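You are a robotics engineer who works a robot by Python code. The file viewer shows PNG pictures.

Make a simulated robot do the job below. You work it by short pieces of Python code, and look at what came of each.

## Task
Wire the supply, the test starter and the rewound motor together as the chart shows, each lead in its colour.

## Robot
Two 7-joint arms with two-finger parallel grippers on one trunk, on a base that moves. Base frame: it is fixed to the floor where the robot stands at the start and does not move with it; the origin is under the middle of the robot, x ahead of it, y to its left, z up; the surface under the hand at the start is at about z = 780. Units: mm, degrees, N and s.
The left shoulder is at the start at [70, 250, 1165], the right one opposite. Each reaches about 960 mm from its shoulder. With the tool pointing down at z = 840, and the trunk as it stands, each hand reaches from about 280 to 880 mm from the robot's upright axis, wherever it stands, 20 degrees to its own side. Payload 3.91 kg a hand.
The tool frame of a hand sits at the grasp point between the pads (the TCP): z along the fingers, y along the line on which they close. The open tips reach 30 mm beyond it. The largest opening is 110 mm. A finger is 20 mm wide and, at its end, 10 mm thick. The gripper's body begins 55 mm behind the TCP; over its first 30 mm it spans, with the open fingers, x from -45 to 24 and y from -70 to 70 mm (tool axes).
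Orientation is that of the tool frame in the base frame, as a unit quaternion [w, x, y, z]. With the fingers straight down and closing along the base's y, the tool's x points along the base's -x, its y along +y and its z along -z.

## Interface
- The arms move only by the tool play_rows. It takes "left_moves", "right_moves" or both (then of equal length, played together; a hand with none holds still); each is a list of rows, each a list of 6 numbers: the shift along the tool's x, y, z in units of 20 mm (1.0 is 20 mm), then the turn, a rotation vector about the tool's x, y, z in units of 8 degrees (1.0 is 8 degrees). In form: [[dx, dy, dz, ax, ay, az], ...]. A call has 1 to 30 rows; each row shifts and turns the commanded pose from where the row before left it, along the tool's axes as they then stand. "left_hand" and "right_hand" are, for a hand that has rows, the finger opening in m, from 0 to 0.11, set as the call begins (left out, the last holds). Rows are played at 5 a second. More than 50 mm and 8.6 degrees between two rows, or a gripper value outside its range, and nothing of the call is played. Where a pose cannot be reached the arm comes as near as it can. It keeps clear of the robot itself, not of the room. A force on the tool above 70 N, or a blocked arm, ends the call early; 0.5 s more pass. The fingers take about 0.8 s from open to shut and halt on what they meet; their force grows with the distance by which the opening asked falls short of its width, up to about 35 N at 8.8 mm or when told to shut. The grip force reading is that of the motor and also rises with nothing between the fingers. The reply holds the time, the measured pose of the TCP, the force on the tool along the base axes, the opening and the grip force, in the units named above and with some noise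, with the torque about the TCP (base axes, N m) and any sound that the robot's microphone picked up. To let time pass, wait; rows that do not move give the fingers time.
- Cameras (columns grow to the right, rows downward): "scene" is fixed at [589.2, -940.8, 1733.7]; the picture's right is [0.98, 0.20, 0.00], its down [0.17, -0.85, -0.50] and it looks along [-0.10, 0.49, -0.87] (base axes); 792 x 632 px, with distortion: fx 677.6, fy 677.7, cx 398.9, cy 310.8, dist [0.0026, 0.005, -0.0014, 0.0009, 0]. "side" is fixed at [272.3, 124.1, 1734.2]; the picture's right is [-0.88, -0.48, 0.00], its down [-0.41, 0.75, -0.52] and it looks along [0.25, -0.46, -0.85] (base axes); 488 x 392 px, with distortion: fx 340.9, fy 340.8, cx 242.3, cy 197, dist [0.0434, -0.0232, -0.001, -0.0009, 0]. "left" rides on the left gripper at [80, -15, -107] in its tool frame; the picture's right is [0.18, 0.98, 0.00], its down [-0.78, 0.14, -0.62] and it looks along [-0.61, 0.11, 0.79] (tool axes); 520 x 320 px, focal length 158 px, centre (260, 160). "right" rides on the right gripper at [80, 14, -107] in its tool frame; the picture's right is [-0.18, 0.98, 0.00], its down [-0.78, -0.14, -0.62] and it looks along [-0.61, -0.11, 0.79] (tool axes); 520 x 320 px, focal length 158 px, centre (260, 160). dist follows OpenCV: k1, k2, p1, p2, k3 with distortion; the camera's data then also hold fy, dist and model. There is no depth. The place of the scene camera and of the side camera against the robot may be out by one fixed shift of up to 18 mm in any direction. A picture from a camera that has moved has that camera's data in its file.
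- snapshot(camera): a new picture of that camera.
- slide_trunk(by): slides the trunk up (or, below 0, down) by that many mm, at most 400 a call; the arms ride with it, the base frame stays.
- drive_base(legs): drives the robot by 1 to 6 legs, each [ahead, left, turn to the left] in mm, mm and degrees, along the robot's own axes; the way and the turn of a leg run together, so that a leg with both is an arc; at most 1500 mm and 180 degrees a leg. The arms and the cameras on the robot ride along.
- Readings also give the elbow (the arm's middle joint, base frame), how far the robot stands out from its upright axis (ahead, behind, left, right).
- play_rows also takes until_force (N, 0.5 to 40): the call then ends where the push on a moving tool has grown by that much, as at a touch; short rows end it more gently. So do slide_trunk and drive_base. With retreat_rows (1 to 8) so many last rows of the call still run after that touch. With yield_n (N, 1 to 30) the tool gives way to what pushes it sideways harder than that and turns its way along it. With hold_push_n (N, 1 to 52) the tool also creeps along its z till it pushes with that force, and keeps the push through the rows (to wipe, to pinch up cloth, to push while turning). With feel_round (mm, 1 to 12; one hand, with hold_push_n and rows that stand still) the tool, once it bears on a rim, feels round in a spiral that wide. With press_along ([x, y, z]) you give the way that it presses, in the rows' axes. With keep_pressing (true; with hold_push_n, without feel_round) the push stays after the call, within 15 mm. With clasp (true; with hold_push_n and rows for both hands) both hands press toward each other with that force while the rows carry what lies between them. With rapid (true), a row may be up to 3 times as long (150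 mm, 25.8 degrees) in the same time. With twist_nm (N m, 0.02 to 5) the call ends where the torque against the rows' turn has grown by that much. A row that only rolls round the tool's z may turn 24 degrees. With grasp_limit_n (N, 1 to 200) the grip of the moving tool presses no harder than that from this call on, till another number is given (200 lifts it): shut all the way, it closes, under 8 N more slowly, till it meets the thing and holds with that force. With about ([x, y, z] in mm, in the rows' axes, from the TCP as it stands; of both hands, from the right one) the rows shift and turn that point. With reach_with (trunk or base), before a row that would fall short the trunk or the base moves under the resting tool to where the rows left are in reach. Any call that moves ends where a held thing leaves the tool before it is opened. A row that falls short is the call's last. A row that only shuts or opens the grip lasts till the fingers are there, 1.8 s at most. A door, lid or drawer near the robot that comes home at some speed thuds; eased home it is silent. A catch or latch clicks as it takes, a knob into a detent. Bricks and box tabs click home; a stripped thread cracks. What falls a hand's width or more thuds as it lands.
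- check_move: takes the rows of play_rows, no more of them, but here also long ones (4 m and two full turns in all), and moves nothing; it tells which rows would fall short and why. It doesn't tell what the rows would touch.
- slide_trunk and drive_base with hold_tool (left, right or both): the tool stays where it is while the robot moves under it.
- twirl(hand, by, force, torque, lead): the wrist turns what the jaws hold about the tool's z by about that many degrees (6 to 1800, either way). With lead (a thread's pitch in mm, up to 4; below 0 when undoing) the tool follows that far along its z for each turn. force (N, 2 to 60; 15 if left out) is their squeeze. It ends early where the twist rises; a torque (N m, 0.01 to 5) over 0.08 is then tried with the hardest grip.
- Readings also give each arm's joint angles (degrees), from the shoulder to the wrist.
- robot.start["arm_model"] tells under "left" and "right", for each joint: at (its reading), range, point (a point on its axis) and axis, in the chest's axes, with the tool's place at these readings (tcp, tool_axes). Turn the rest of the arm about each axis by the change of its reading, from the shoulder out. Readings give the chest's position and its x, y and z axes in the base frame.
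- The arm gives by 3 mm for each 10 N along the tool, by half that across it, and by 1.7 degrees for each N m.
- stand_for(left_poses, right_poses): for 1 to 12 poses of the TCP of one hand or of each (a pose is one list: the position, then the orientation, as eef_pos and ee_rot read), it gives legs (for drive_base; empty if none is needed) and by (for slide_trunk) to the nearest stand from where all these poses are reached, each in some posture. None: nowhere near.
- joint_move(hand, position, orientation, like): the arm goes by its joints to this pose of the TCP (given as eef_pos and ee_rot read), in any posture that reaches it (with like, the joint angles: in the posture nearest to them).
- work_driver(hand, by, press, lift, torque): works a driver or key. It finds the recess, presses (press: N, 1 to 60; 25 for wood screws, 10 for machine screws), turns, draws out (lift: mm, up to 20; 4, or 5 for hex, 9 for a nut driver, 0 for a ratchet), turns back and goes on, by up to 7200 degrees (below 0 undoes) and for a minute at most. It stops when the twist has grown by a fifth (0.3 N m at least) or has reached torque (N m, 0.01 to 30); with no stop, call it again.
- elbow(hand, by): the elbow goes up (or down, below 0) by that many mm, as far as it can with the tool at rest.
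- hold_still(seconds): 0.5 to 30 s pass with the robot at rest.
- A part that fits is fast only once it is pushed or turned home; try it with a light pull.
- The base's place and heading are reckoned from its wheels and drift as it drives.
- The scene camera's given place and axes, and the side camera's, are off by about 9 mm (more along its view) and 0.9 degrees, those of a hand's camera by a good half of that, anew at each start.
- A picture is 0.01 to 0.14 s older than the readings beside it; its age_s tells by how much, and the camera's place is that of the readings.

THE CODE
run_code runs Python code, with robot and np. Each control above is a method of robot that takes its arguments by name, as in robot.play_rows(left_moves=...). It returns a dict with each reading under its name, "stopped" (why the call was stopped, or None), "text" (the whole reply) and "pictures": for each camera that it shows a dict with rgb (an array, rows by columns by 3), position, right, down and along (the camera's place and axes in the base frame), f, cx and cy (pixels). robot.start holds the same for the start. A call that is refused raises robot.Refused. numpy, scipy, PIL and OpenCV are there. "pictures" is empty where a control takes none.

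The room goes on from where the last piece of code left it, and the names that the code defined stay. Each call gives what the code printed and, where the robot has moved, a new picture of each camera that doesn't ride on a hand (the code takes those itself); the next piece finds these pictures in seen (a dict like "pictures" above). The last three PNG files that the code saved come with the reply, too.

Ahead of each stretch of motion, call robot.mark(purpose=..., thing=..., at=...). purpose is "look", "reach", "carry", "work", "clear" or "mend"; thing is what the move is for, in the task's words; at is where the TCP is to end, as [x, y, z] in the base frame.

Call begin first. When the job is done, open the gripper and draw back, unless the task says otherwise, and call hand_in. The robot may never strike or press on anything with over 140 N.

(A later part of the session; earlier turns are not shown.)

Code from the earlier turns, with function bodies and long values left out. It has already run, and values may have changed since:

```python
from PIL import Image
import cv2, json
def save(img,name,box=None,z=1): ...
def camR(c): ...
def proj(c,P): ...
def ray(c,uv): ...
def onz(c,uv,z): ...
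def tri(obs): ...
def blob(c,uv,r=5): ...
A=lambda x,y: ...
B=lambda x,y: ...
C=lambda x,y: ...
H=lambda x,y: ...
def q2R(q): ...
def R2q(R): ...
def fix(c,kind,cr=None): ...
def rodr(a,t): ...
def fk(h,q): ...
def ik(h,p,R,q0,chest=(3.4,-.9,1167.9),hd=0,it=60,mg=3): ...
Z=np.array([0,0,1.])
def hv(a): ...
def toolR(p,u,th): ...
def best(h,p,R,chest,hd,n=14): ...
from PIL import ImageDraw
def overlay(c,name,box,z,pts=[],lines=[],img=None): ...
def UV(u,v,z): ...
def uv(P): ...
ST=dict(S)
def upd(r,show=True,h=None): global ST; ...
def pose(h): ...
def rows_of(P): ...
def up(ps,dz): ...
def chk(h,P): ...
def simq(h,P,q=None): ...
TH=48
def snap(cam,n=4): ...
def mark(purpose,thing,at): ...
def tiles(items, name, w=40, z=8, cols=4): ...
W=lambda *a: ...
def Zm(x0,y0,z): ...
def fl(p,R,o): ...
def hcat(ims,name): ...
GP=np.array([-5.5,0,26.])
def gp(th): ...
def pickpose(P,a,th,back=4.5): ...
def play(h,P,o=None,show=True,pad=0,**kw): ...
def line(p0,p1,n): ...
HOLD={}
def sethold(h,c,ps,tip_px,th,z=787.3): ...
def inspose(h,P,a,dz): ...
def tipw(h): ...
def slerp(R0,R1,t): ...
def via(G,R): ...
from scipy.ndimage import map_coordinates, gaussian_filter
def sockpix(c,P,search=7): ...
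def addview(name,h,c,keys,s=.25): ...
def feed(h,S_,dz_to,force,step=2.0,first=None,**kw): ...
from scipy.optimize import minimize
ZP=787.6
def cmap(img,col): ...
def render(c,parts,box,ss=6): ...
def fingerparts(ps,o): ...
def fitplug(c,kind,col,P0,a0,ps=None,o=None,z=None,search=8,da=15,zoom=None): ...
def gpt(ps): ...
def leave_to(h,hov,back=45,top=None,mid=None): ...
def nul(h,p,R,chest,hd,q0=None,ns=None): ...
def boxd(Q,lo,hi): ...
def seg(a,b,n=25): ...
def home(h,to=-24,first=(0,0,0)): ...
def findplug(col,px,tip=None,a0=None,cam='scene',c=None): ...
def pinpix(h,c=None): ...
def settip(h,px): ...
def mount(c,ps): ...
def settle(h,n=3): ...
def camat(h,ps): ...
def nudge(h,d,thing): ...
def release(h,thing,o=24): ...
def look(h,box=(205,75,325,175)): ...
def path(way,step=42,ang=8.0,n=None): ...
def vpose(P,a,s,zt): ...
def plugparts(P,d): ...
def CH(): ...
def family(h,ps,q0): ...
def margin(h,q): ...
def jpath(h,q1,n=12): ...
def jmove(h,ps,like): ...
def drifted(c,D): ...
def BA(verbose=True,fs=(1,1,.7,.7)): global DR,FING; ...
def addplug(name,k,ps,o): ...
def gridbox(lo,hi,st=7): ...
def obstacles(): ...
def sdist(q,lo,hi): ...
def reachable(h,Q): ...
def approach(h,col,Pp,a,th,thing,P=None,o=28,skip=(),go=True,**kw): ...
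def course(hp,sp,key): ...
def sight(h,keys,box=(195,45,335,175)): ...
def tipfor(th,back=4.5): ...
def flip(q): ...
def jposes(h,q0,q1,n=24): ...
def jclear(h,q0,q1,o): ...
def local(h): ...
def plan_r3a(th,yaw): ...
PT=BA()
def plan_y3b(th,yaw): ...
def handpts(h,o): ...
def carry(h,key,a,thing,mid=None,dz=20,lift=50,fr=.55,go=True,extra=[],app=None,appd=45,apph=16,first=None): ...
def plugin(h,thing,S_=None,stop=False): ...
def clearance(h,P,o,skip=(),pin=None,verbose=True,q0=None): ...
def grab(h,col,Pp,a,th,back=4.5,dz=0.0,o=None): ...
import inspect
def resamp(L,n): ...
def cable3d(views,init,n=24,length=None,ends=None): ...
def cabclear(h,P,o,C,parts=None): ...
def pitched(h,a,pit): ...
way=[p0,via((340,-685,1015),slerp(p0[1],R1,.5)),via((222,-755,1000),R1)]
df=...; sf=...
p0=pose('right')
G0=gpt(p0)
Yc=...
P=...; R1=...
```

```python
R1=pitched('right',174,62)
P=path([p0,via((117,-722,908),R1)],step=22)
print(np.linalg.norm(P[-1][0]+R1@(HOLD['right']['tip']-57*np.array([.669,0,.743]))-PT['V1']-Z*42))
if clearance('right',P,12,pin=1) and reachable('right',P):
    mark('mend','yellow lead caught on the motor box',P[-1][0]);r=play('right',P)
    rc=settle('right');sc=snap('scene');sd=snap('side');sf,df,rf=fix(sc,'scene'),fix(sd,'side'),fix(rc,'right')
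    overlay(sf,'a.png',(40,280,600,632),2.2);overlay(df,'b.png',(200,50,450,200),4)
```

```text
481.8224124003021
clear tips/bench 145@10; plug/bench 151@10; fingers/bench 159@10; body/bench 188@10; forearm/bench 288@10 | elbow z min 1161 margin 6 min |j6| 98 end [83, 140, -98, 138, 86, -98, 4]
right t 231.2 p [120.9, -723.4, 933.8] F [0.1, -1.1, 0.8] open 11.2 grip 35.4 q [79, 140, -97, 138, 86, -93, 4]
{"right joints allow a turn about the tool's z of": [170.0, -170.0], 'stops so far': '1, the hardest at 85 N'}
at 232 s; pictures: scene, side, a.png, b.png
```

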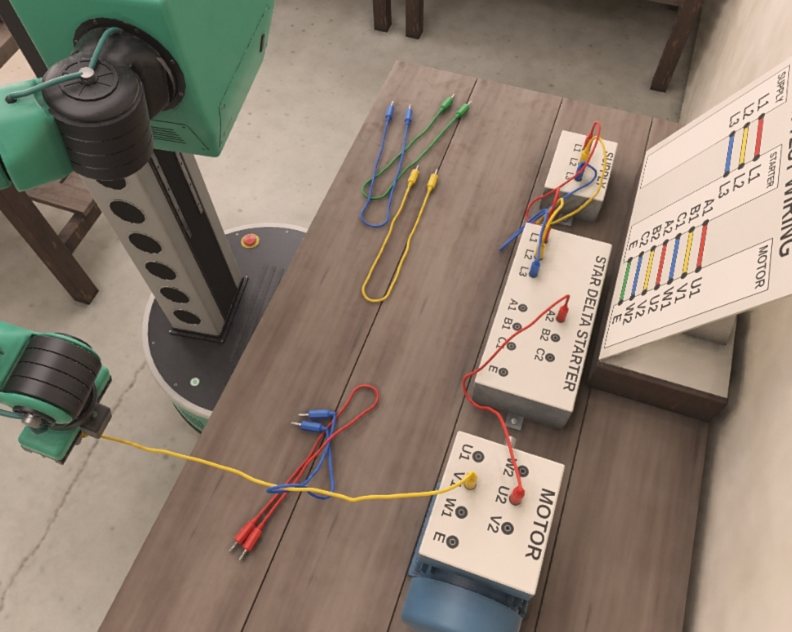

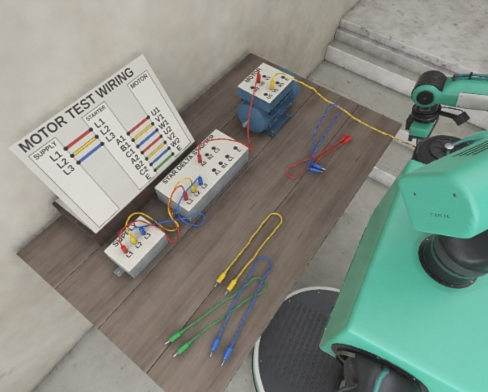

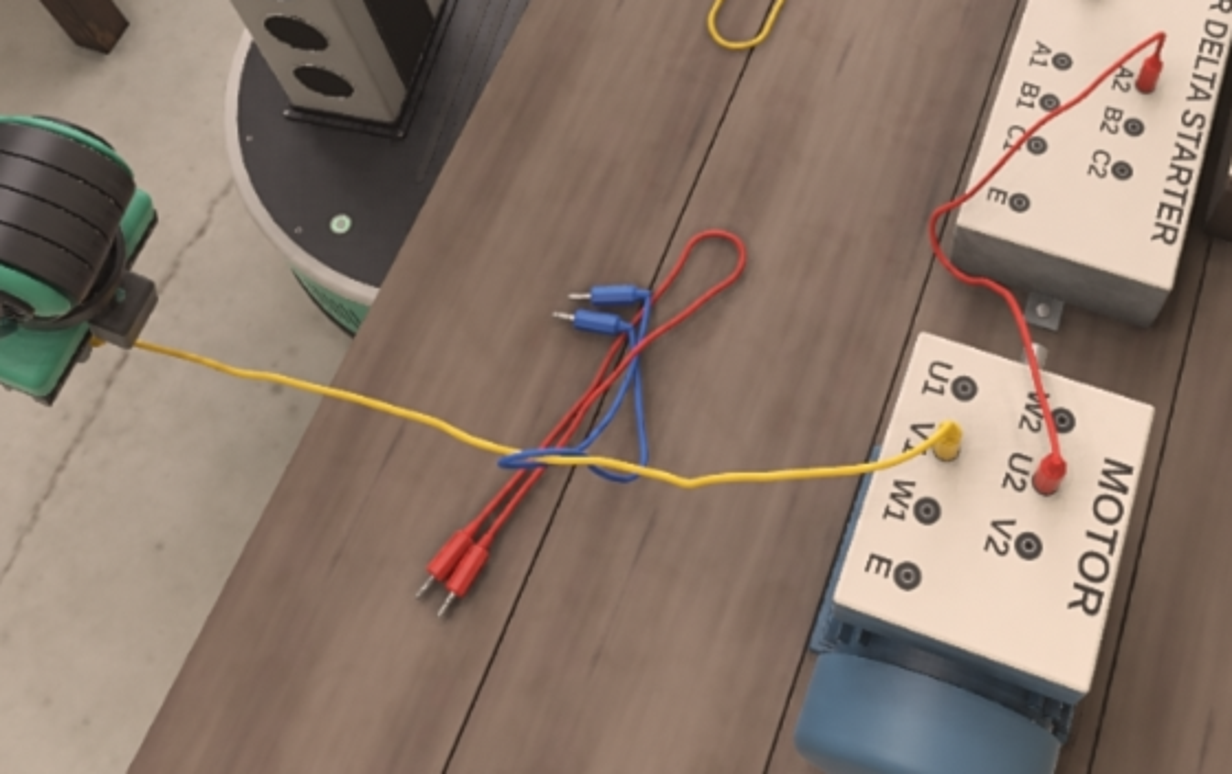

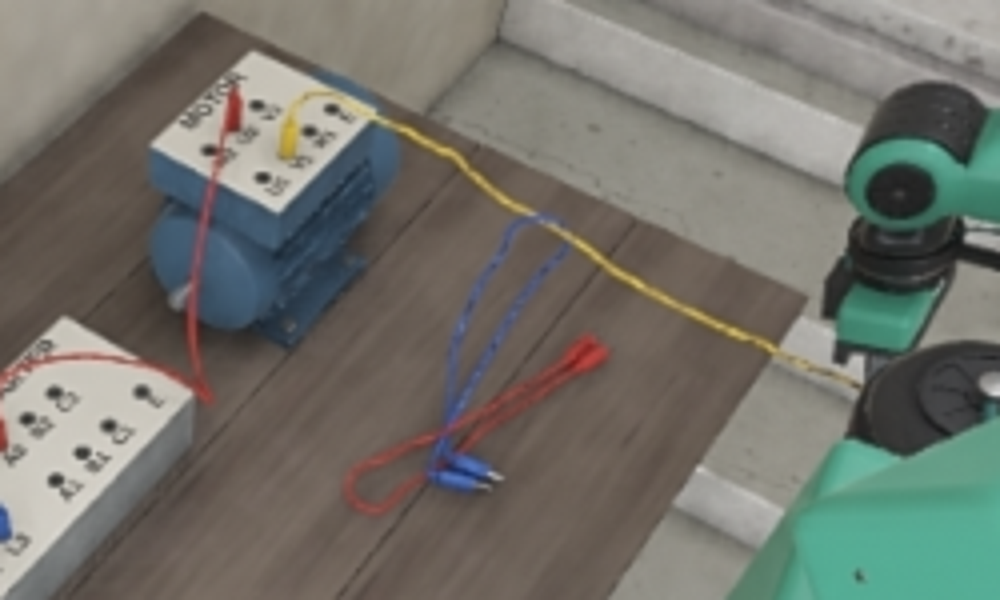

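```python
def carryw(h,key,a,thing,ways,dz=20,go=True,step=42,purpose='carry',appd=45,apph=16):
    p0=pose(h);hv1=inspose(h,PT[key],a,dz);G1=gpt(hv1)
    way=[p0]+[via(G,slerp(p0[1],hv1[1],f) if np.isscalar(f) else f) for G,f in ways]+[via(G1+hv(a)*appd+Z*apph,hv1[1]),hv1]
    P=path(way,step=step);end=inspose(h,PT[key],a,-15.5)
    ok=clearance(h,P,12,pin=1) and clearance(h,P+[end],12,verbose=False) and all(reachable(h,(P+[end])) for _ in [0]);print(len(P)-1,'rows')
    if not(ok and go): return False
    mark(purpose,thing,end[0]);HOLD[h].update(key=key,a=a)
    for i in range(0,len(P)-1,30):
        r=play(h,P[i:i+31])
        if r['stopped']:return False
    return True
if carryw('right','B1',174,'yellow lead to starter B1',[((230,-690,965),0.0),((345,-590,1000),.1),((470,-480,975),.55)],step=38):
    sight('right',['A1','B1','C1','E','B2','C2'])
```

```text
clear plug/starter 20@20; tips/starter 42@20; tips/neck A2 52@20; tips/plug A2 53@20; plug/plug A2 57@20 | elbow z min 1082 margin 3 min |j6| 77 end [70, 56, -84, 124, 34, -77, 79]
20 rows
right t 236.8 p [623.6, -427.7, 918.9] F [-0.1, 0.0, -0.2] open 11.1 grip 34.9 q [63, 56, -76, 126, 32, -80, 77]
{"right joints allow a turn about the tool's z of": [170.0, -280.0], 'stops so far': '1, the hardest at 85 N'}
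A1 shift [-0.2 -0.7] contrast 136 r 6.7 sd 0.11
B1 shift [-0.3 -0.7] contrast 132 r 6.7 sd 0.12
C1 shift [-0.4 -0.7] contrast 128 r 6.7 sd 0.11
E shift [-0.4 -0.6] contrast 120 r 6.7 sd 0.17
B2 shift [-0.6 -0.5] contrast 67 r 6.8 sd 0.19
C2 shift [-0.4 -0.6] contrast 89 r 6.6 sd 0.19
pin px [262.4 110.5] tip in tool [16.7  2.6 51.3] cost 26.1
tip-socket [-2.7 -0.4 18.1] drift [0.4 0.4 0.1]
at 237 s; pictures: scene, side, a.png, b.png
```

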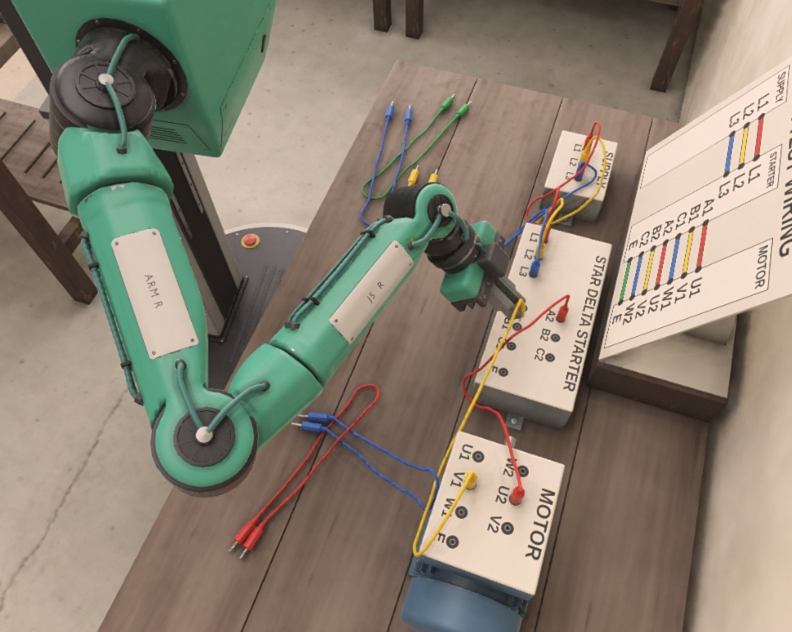

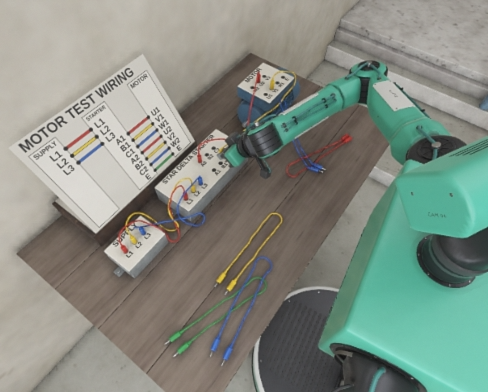

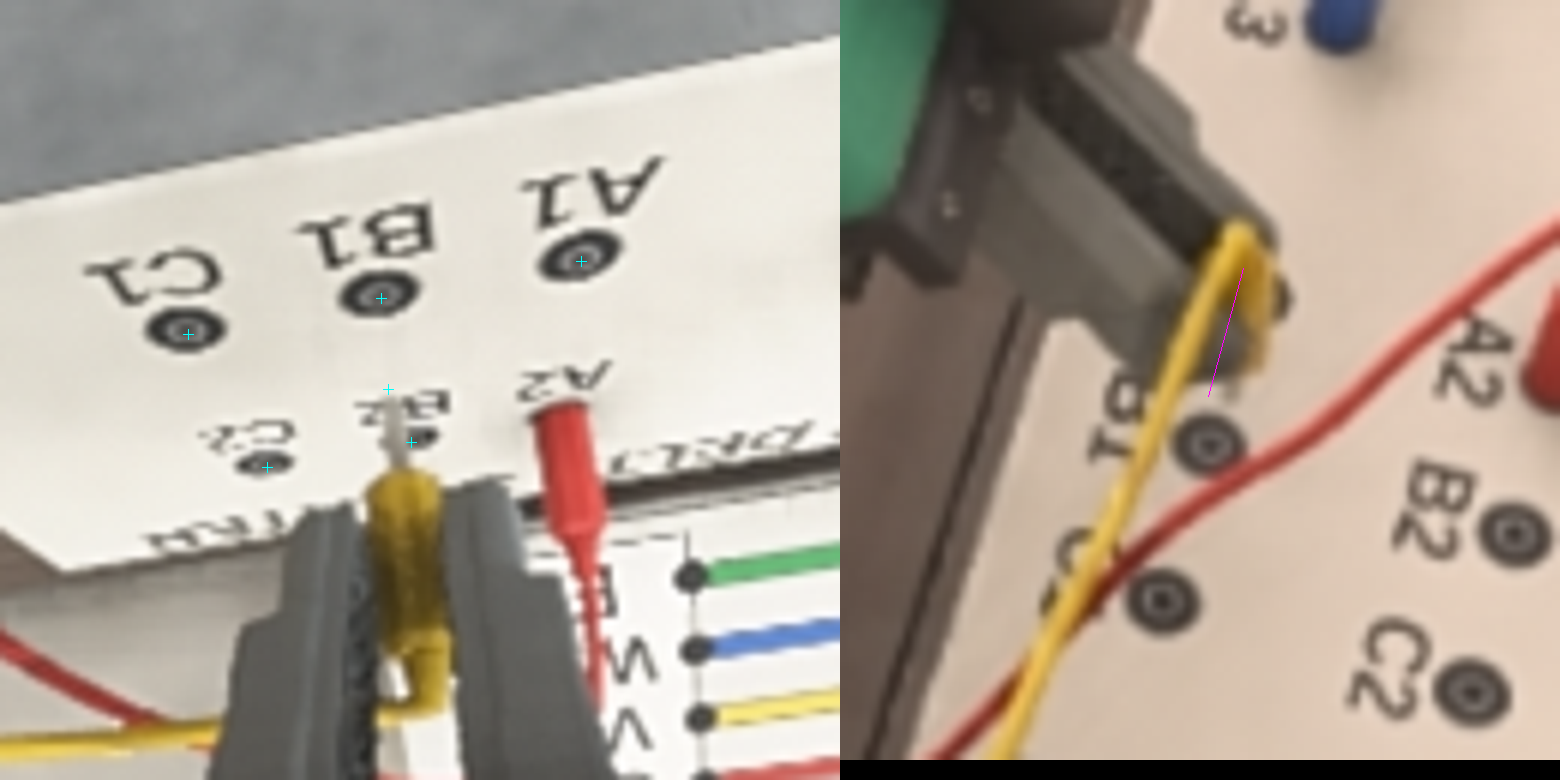

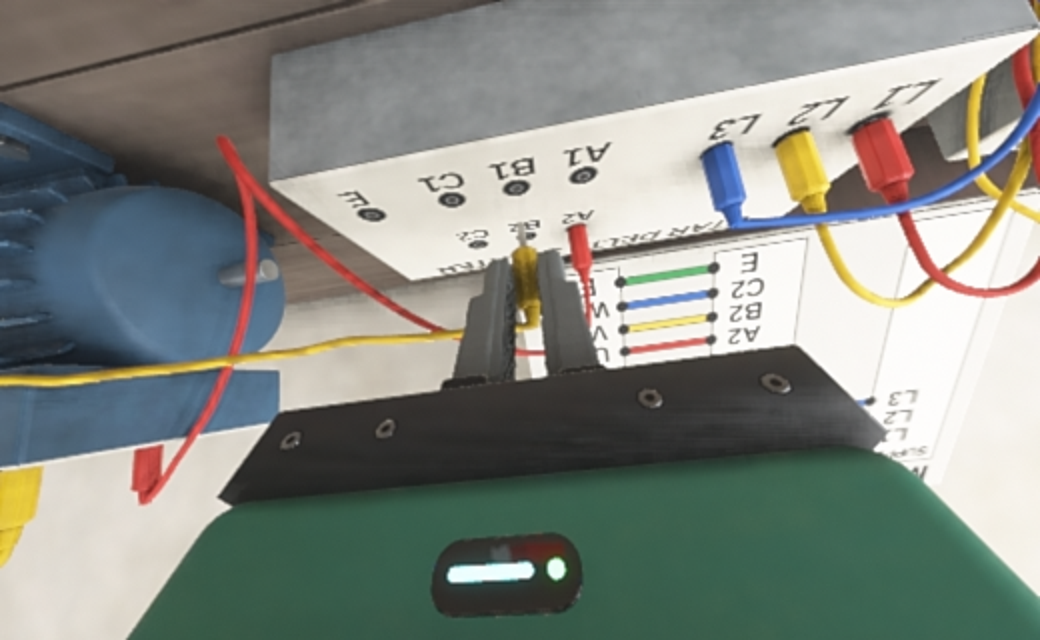

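```python
H_=HOLD['right'];box=(240,100,290,170)
cf=fix(H_['hov'],'right');c0=fix(H_['c'],'right')
T0=H_['ps'][0]+H_['ps'][1]@H_['tip']
sc=snap('scene');sf=fix(sc,'scene');T=tipw('right');u=proj(sf,T)[0].astype(int)
hcat([overlay(c0,None,box,11,pts=[T0]),overlay(cf,None,box,11,pts=[T]),overlay(sf,None,(u[0]-16,u[1]-26,u[0]+16,u[1]+14),18,pts=[T,T+Z*16,T+Z*44.6,PT['B1']])],'a.png')
print(local('right')-PT['B1'])
```

```text
socket offset [-0.5 -0.1 -0.5] res 0.69
[-0.5 -0.1 -0.5]
at 237 s; pictures: a.png
```

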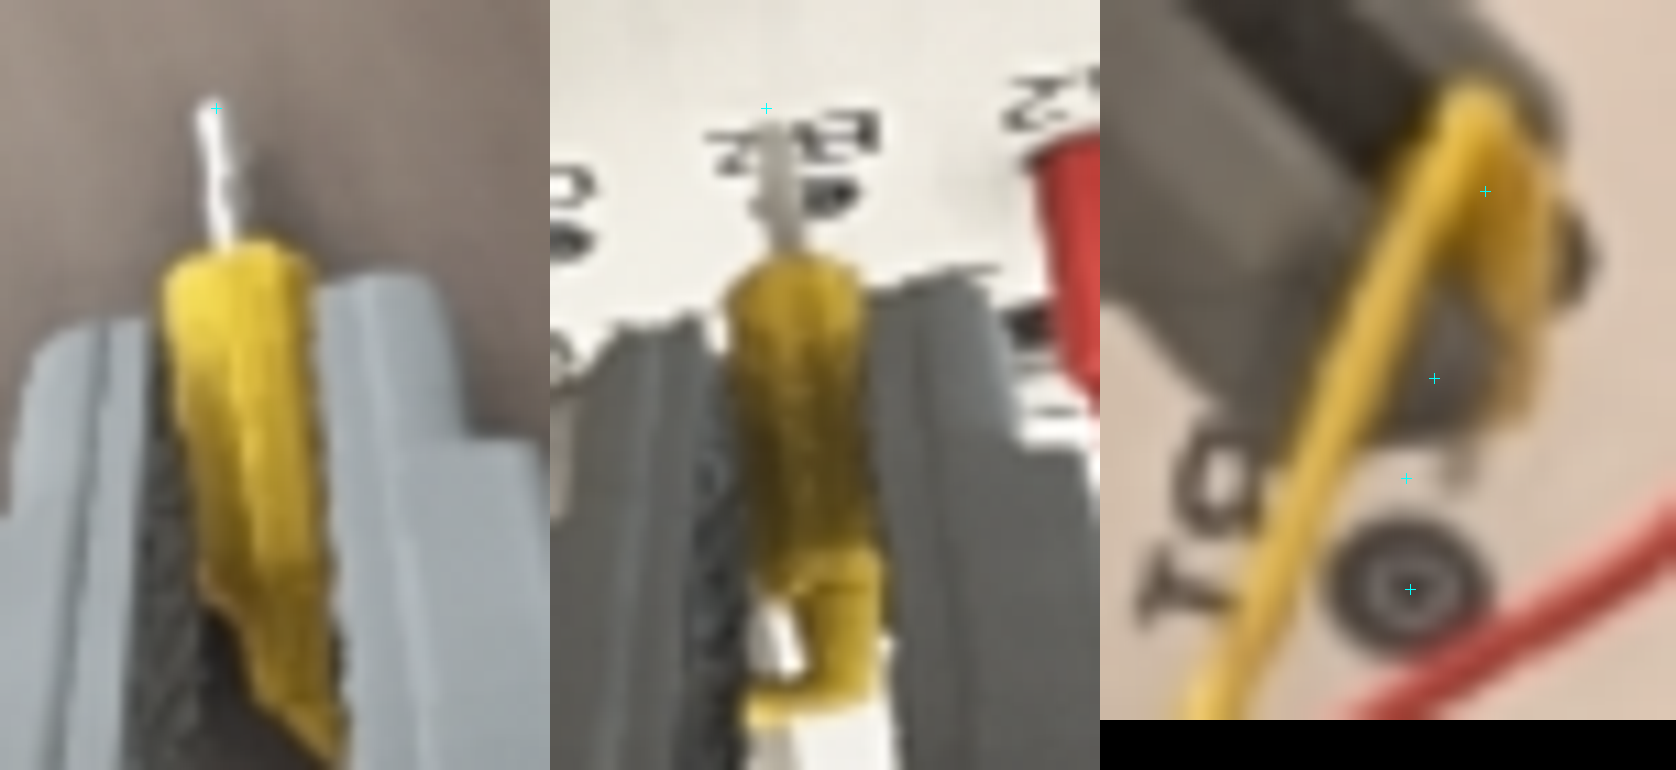

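```python
ps=pose('right');R=ps[1]
ut=np.array([u[0]-16+(1460-1100)/18-.5,u[1]-26+481/18-.5]);uh=np.array([240+(773-550)/11-.5,100+130/11-.5])
Tt,res=tri([(sf,ut),(cf,uh)]);print(Tt-T,res,R.T@(Tt-ps[0]),H_['tip'])
# plug's rear end (neck tip, 57 from the pin tip)
un=np.array([u[0]-16+(1482-1100)/18-.5,u[1]-26+100/18-.5]);uh2=np.array([240+(843-550)/11-.5,100+700/11-.5])
Tn,res=tri([(sf,un),(cf,uh2)]);print(Tn-T,res,np.linalg.norm(Tn-Tt));ax=R.T@(Tt-Tn);print(np.degrees(np.arctan2(ax[2],ax[0])),ax)
# how well the model of the fingers sits in the scene picture
im=overlay(sf,None,(u[0]-45,u[1]-45,u[0]+25,u[1]+15),14,pts=[T,Tt,Tn]);d=ImageDraw.Draw(im);box=np.array((u[0]-45,u[1]-45))
for Q in fingerparts(ps,12):
    uu=(cv2.convexHull(proj(sf,Q).astype(np.float32))[:,0]-box+.5)*14;d.polygon([tuple(a) for a in uu],outline=(255,0,255))
im.save('a.png')
```

```text
[ 4.  -0.1  0.3] [array([-0.2,  0.3]), array([0.4, 0.2])] [14.8  0.  55.1] [18.  -0.3 52.7]
[-2.2  0.6 55. ] [array([-0.3,  0.6]), array([0.9, 0.4])] 54.98595831636225
54.48627276278608 [31.9 -0.1 44.8]
at 237 s; pictures: a.png
```

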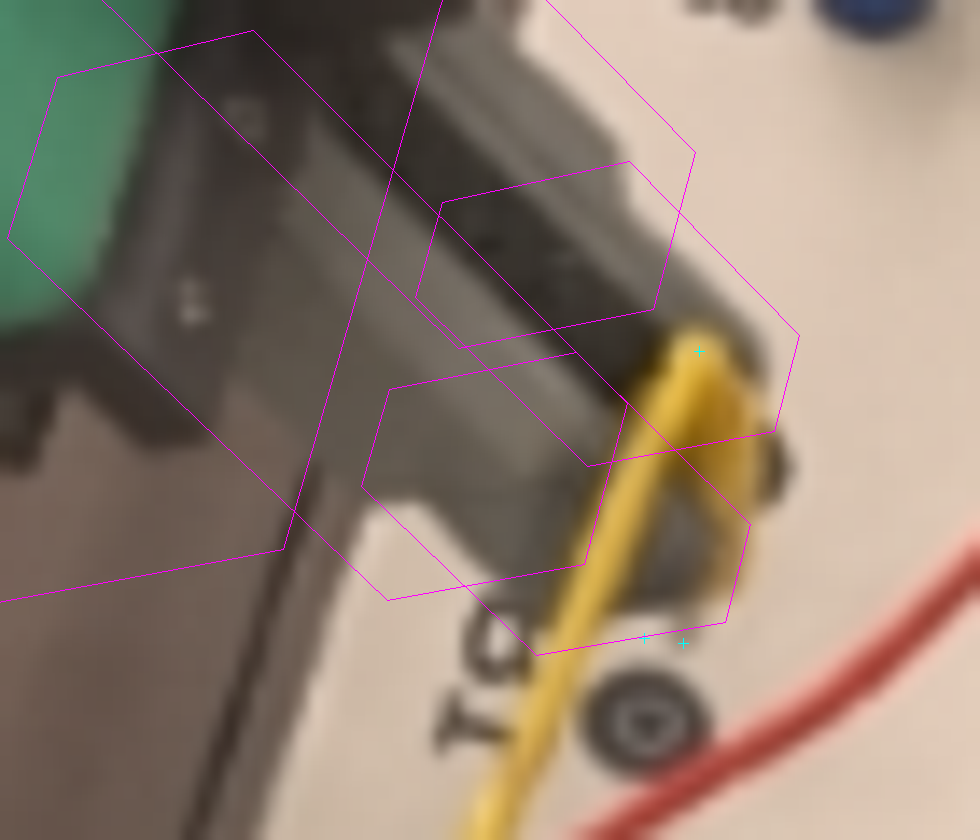

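```python
H_['tip']=np.array([14.9,-0.1,55.1]);H_['th']=54.3
print(plugin('right','yellow plug into starter B1'));look('right')
```

```text
socket offset [-0.5 -0.1 -0.5] res 0.69
above [0.3 0.4 5.6] side shift [0.4 0.3 0.2 0.2 0.4]
tip-socket [ 0.7 -2.5 -6.1]
F [-1.5 -1.1  2.8] None
tip-socket [  0.8  -1.4 -15.1]
F [0.9, -0.1, 25.1] heard snap None
pull [-0.03, 0.88, -2.16] tip-socket [  0.5  -1.4 -15.3] heard None
True
at 242 s; pictures: scene, side, a.png
```

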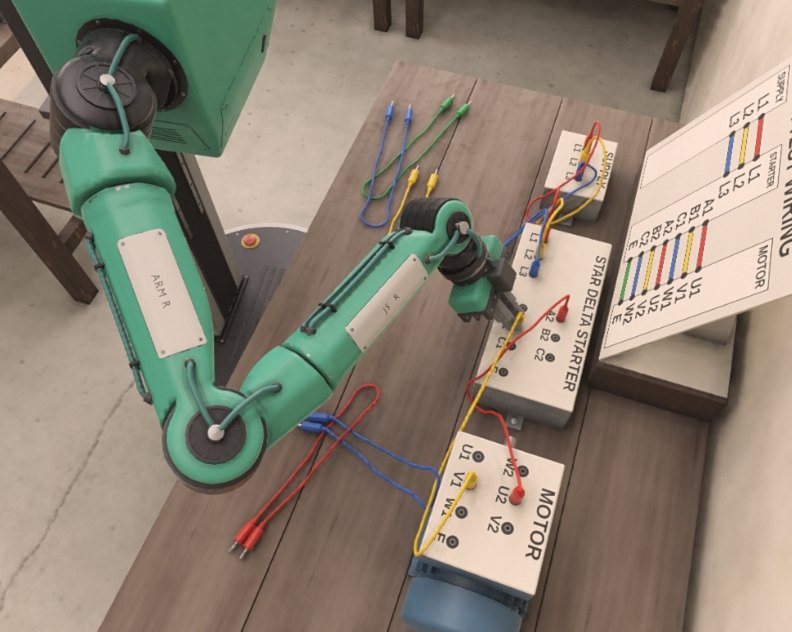

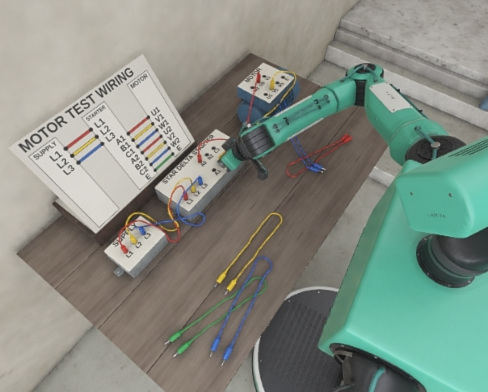

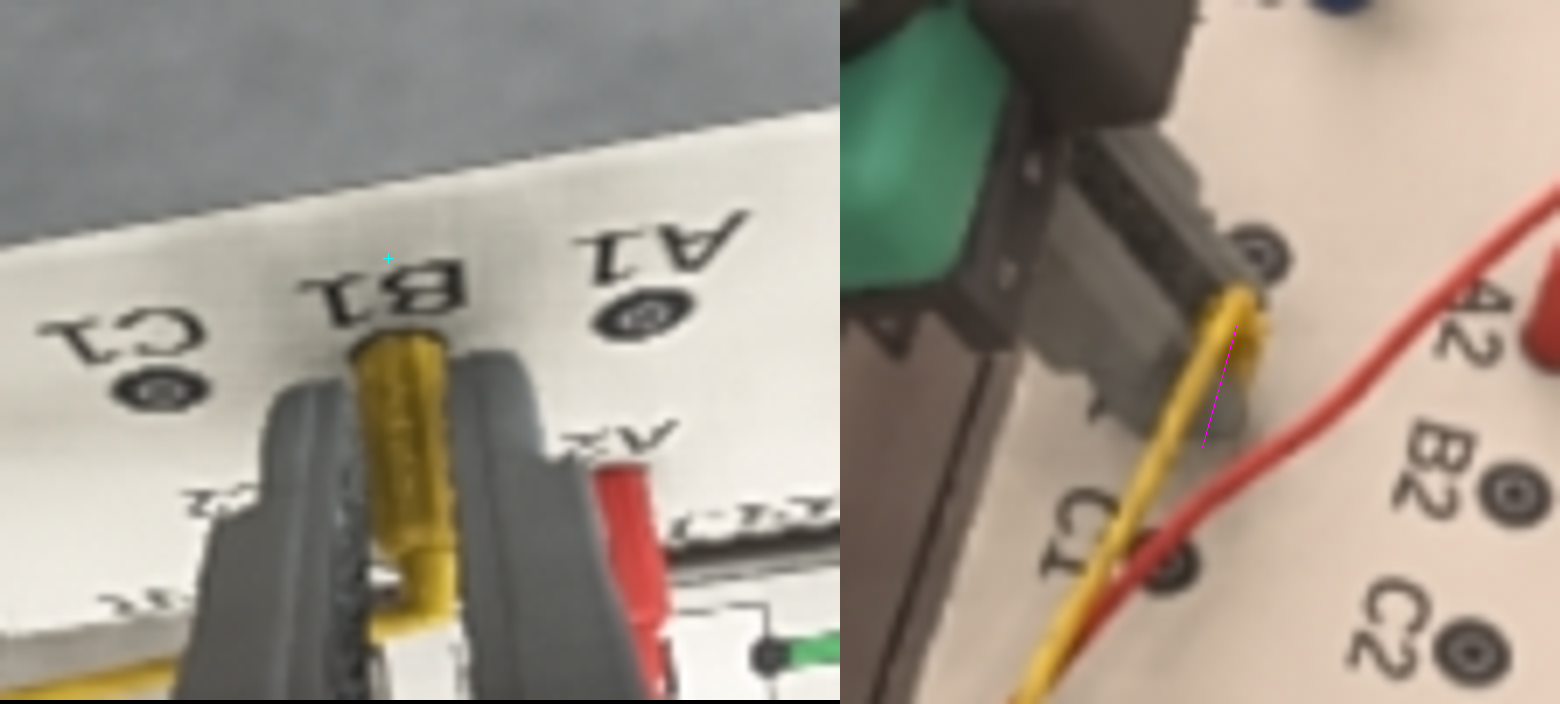

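```python
sc=snap('scene');sd=snap('side');sf,df=fix(sc,'scene'),fix(sd,'side')
hcat([overlay(sf,None,(220,500,290,570),12),overlay(sf,None,(285,390,355,460),12)],'a.png')
overlay(sf,'b.png',(215,360,480,590),5)
R_=[]
for px,tp in(((243,532),(231,550)),((254,539),(241,557))):
    P0=onz(sf,px,ZP);d=onz(sf,tp,ZP)-P0;R_.append(fitplug(sc,'scene','r',P0,np.degrees(np.arctan2(d[1],d[0])),search=1,da=3))
hcat([x[2] for x in R_],'c.png')
```

```text
scene r plug [ 331.3 -781.5  787.6] dir -108.7 fill 0.99
scene r plug [ 340.9 -784.9  787.6] dir -111.8 fill 1.00
at 242 s; pictures: a.png, b.png, c.png
```

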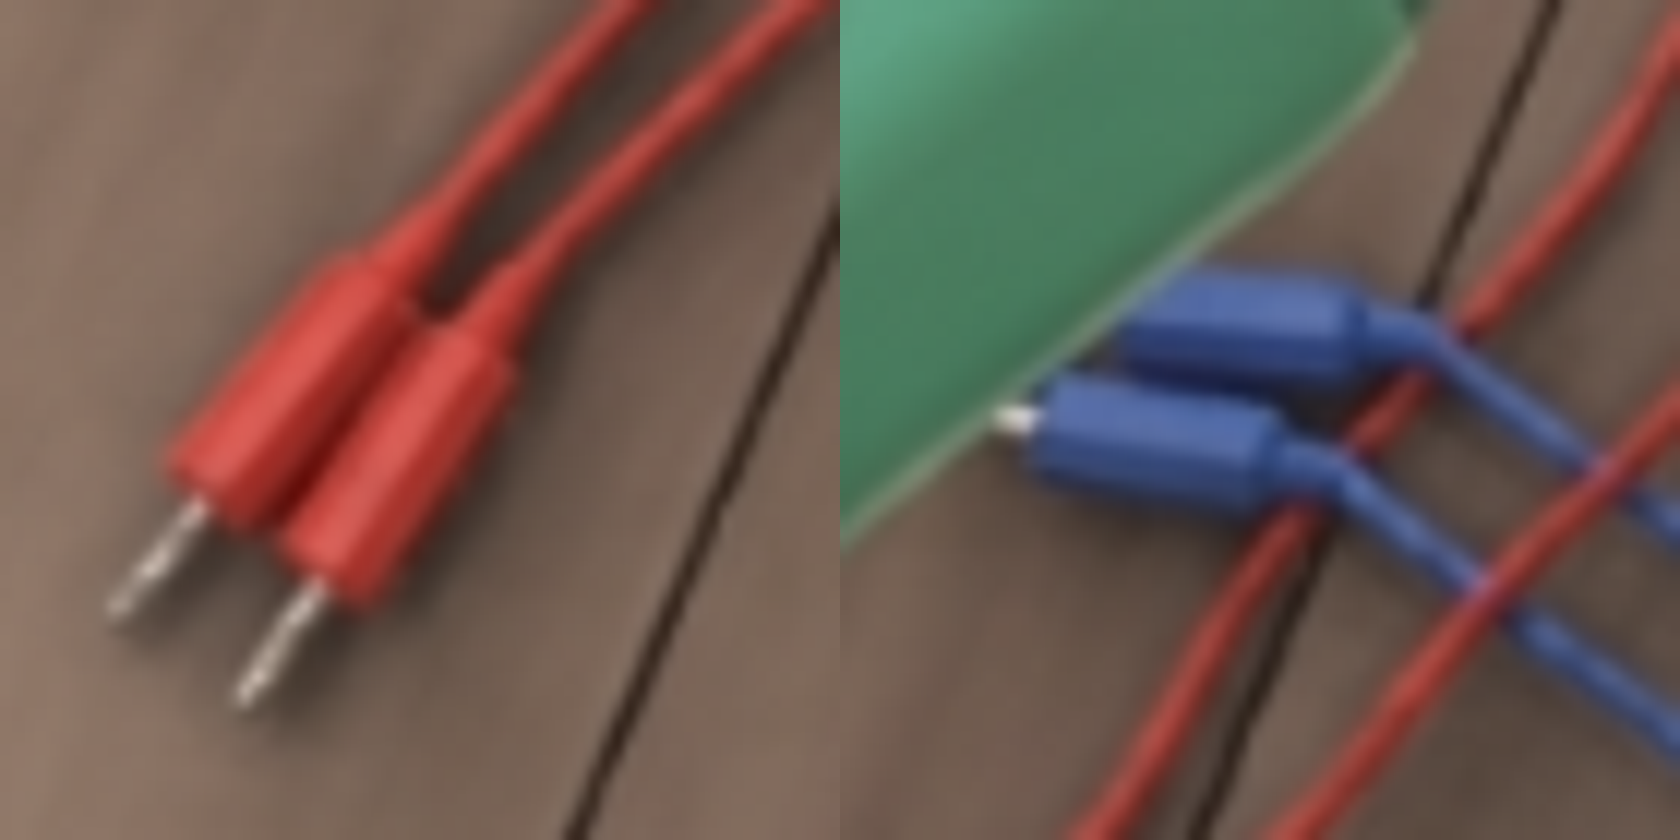

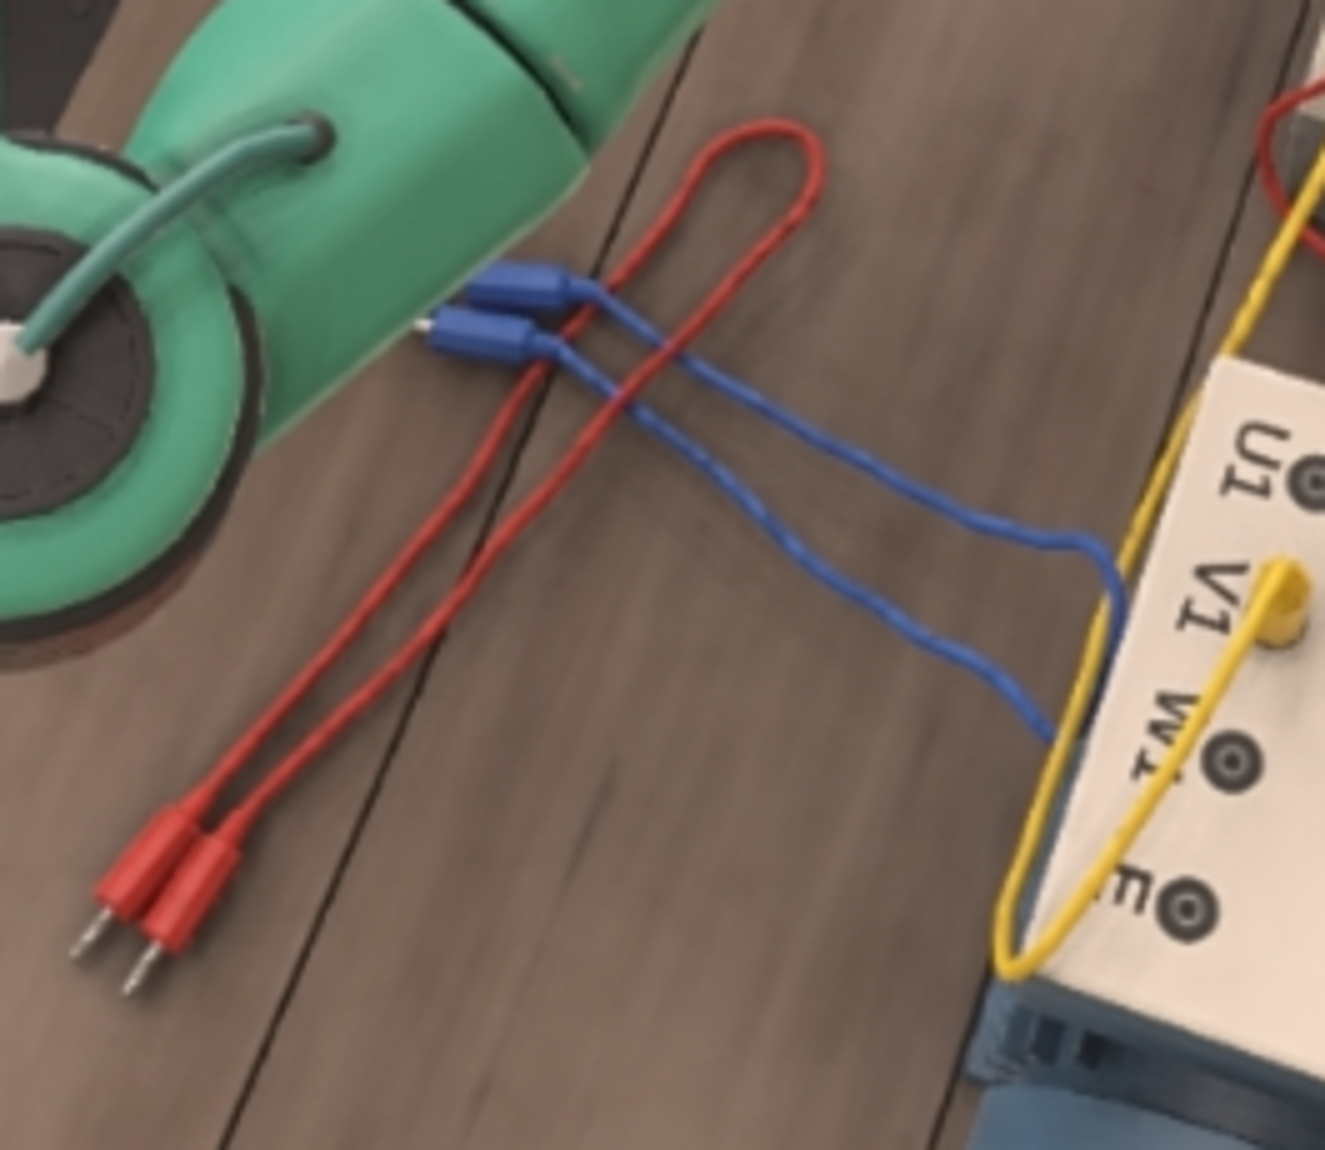

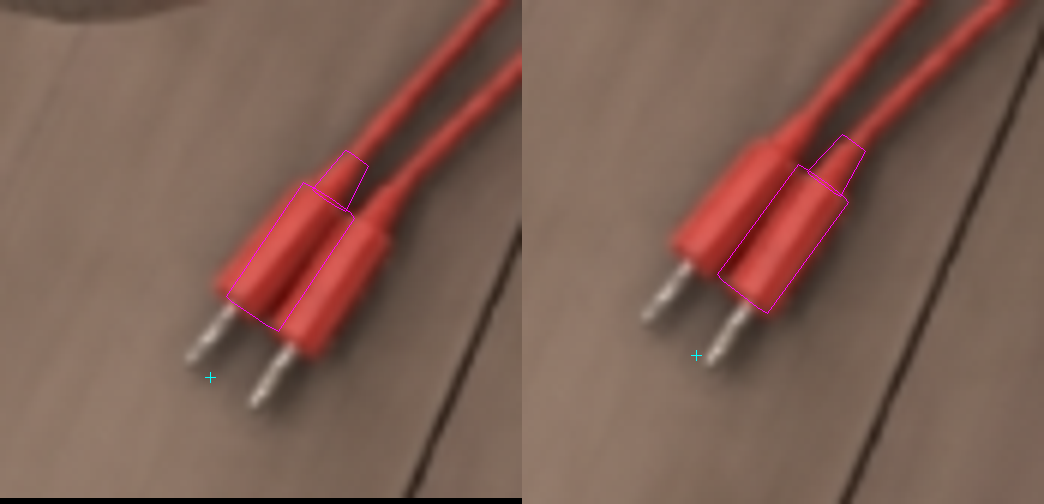

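```python
def fitpair(c,kind,col,I,ps=None,o=None,name=None,z=ZP):
    cf=fix(c,kind);C=np.r_[np.mean([i[0][:2] for i in I],0),z]
    cr=proj(cf,np.array([C+[x,y,0] for x in(-60,60) for y in(-60,60)]));Hh,Ww=c['rgb'].shape[:2]
    box=(max(0,int(cr[:,0].min())),max(0,int(cr[:,1].min())),min(Ww,int(cr[:,0].max())),min(Hh,int(cr[:,1].max())))
    m=cmap(c['rgb'],col)[box[1]:box[3],box[0]:box[2]];w=np.ones_like(m)
    if ps is not None: w=1-(render(cf,fingerparts(ps,o),box,2)>0)
    parts=lambda x:plugparts(np.r_[x[:2],z],hv(x[2]))+plugparts(np.r_[x[3:5],z],hv(x[5]))
    def cost(x):
        s=gaussian_filter(render(cf,parts(x),box),.6);return (w*(s*s-2*s*m)).sum()
    x=np.r_[I[0][0][:2],I[0][1],I[1][0][:2],I[1][1]]
    for st in(2,1,.5): x=minimize(cost,x,method='Nelder-Mead',options=dict(initial_simplex=np.r_[[x],x+np.diag([st,st,2*st]*2)],xatol=.03,fatol=.01)).x
    out=[(np.r_[x[:2],z],x[2]),(np.r_[x[3:5],z],x[5])];zz=max(3,int(800/max(box[2]-box[0],box[3]-box[1])))
    im=overlay(cf,None,box,zz,pts=[P+hv(a)*30 for P,a in out]);d=ImageDraw.Draw(im)
    for Q in parts(x):
        u=(cv2.convexHull(proj(cf,Q).astype(np.float32))[:,0]-box[:2]+.5)*zz;d.polygon([tuple(a) for a in u],outline=(255,0,255))
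    print([(P.round(1).tolist(),round(a,1)) for P,a in out])
    if name: im.save(name)
    return out,im
RP,im=fitpair(sc,'scene','r',[(np.array([328,-780.5]),-112),(np.array([342.5,-787]),-108)],name='a.png')
Pp,ap=RP[1]
for th in (48,):
  g=pickpose(Pp,ap,th,38);hov=up(g,28)
  for mid in [(450,-600,960),(470,-580,990)]:
    P=leave_to('right',hov,back=50,mid=mid);print(len(P),clearance('right',P+[g],26,('B1',)),reachable('right',P+[g]))
    print([s[0].round().astype(int).tolist() for s in simq('right',P)[::3]])
```

```text
[([328.6, -780.6, 787.6], np.float64(-114.8)), ([342.7, -785.5, 787.6], np.float64(-108.1))]
clear tips/bench 1@20; tips/starter 8@0; fingers/bench 15@20; body/bench 27@20; fingers/starter 25@0 | elbow z min 1051 margin 3 min |j6| 78 end [58, 83, -96, 123, 44, -105, -22]
20 True True
[[63, 54, -77, 120, 38, -78, 74], [67, 58, -74, 131, 45, -86, 74], [73, 69, -73, 135, 66, -92, 51], [76, 76, -74, 134, 76, -102, 27], [75, 83, -78, 133, 75, -111, 4], [66, 87, -87, 131, 58, -110, -16], [60, 85, -94, 126, 47, -108, -24]]
clear tips/bench 1@20; tips/starter 8@0; fingers/bench 15@20; body/bench 27@20; fingers/starter 25@0 | elbow z min 1051 margin 3 min |j6| 78 end [87, 81, -129, 123, 47, -102, -19]
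20 True True
[[63, 54, -77, 120, 38, -78, 74], [68, 58, -74, 131, 46, -87, 74], [76, 67, -72, 133, 69, -96, 49], [80, 72, -73, 131, 80, -108, 26], [101, 80, -102, 132, 80, -112, 3], [97, 85, -119, 131, 60, -110, -16], [90, 84, -126, 126, 49, -106, -22]]
at 242 s; pictures: scene, side, a.png
```

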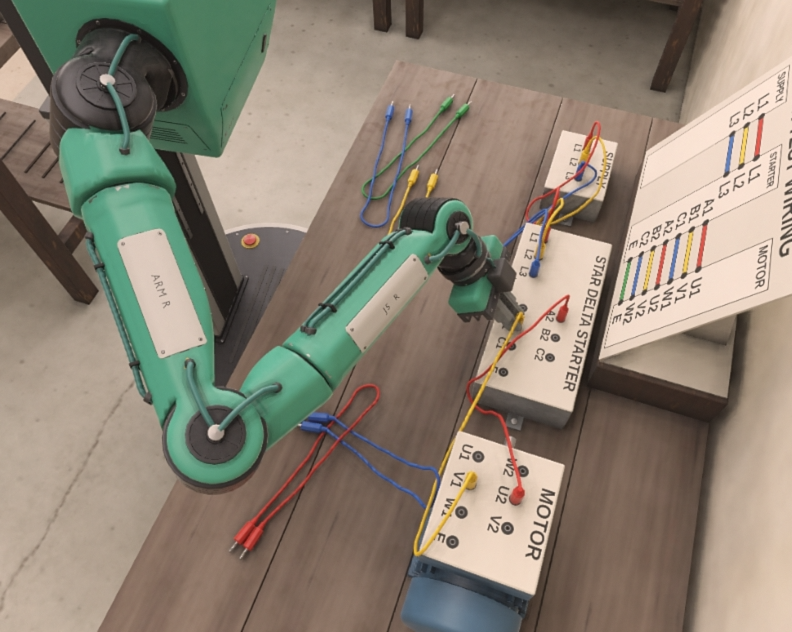

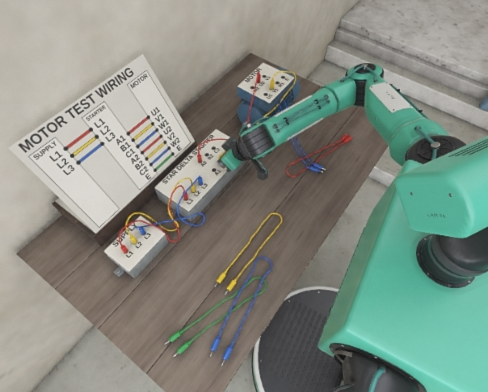

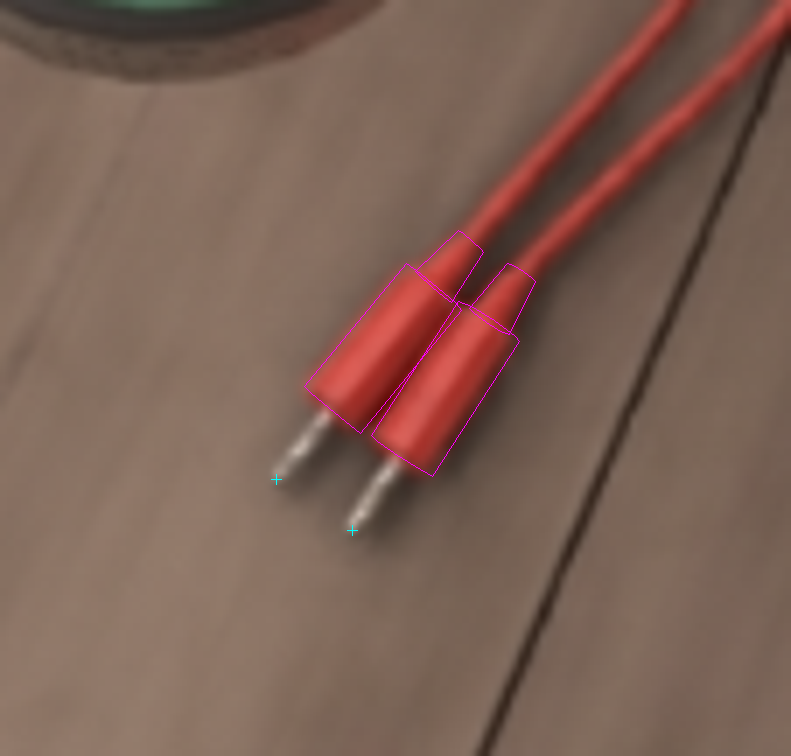

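```python
def rectify(cf,C,a,lx=(-130,40),ly=(-35,35),z=784.5,s=7):
    ax=hv(a);ay=hv(a+90);X,Y=np.meshgrid(np.arange(lx[0],lx[1],1/s),np.arange(ly[1],ly[0],-1/s))
    Pw=np.r_[C[:2],z]+X[...,None]*ax+Y[...,None]*ay;U=proj(cf,Pw.reshape(-1,3)).reshape(X.shape+(2,)).astype(np.float32)
    img=cv2.remap(np.asarray(cf['rgb']).astype(np.float32),U[...,0],U[...,1],cv2.INTER_CUBIC).clip(0,255);return img,X[0],Y[:,0]
img,X,Y=rectify(sf,Pp,ap)
m=cmap(img,'r')
from scipy.signal import find_peaks
for x in range(-30,-130,-8):
    pr=gaussian_filter(m[:,np.abs(X-x)<1.5].mean(1),4);pk=find_peaks(pr,height=.3,prominence=.2)[0];print(x,Y[pk].round(1),np.diff(-Y[pk]).round(1))
im=Image.fromarray(img.astype(np.uint8));im.save('a.png')
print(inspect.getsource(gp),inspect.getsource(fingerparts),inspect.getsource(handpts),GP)
```

```text
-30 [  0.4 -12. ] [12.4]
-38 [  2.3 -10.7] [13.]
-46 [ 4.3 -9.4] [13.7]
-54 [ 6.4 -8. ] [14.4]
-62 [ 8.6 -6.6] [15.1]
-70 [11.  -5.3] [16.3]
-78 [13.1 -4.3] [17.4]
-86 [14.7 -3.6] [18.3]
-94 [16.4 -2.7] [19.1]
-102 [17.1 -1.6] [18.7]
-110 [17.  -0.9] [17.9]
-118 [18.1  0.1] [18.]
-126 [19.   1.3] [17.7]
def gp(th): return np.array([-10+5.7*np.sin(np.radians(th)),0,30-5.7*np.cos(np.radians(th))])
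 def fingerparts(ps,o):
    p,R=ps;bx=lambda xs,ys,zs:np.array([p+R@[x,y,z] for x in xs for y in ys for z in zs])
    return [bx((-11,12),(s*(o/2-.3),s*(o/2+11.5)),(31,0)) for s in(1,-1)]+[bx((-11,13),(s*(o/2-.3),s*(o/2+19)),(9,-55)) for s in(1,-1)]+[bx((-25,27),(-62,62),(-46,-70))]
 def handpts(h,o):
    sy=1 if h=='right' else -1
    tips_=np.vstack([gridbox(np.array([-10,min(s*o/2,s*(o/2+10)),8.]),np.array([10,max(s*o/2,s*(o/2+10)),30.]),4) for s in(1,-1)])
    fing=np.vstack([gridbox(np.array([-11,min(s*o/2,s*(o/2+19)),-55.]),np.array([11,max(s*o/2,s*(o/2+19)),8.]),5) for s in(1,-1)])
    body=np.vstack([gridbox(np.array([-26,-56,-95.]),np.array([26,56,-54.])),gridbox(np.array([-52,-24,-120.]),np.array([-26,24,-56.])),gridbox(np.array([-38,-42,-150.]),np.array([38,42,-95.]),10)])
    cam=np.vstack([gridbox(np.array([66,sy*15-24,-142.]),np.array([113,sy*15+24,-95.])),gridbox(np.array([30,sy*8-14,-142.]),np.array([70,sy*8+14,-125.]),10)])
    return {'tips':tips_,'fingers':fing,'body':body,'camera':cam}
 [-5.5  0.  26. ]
at 242 s; pictures: a.png
```

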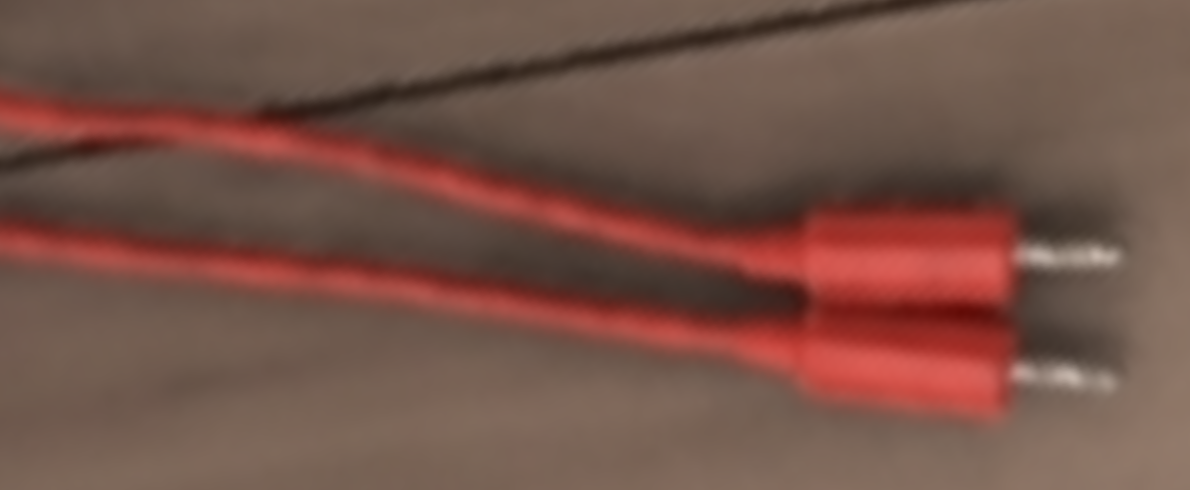

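```python
def atxy(Pp,a,x,y,th=TH,da=0,dz=0): return pickpose(np.r_[Pp[:2],ZP+dz]+hv(a)*x+hv(a+90)*y,a+da,th,0)
release('right','yellow plug in starter B1',24)
g=atxy(Pp,ap,-72,26.3,da=-5);hov=up(g,26)
p0=pose('right');G0=gpt(p0)
P=path([p0,via(G0-p0[1][:,2]*45+[-8,0,0],p0[1]),via((500,-570,930),slerp(p0[1],hov[1],.45)),via((410,-680,865),slerp(p0[1],hov[1],.92)),hov])
if clearance('right',P+[g],30,('B1',)) and reachable('right',P+[g]):
    mark('reach','plug of the red lead',pickpose(Pp,ap,TH)[0]);r=play('right',P[:5],show=False) if False else play('right',P,o=30)
    c=settle('right');RH,im=fitpair(c,'right','r',RP,pose('right'),ST['right_opening'],name='a.png');save(c,'b.png',z=2);print(pose('right')[0]-hov[0])
```

```text
open 24.5 [0.3, -0.3, 0.1] None
clear tips/bench 1@20; tips/starter 9@0; fingers/bench 15@20; body/bench 27@20; fingers/starter 26@0 | elbow z min 1052 margin 3 min |j6| 78 end [82, 75, -120, 118, 55, -105, -15]
right t 247.9 p [393.0, -712.5, 833.9] F [0.0, -1.1, 0.0] open 30.1 grip 0.1 q [70, 78, -102, 121, 53, -111, -18]
{"right joints allow a turn about the tool's z of": [190.0, -150.0], 'stops so far': '1, the hardest at 85 N'}
[([329.5, -778.5, 787.6], np.float64(-113.8)), ([342.5, -783.3, 787.6], np.float64(-108.7))]
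[-1.9  0.3 -0.9]
at 248 s; pictures: scene, side, a.png, b.png
```

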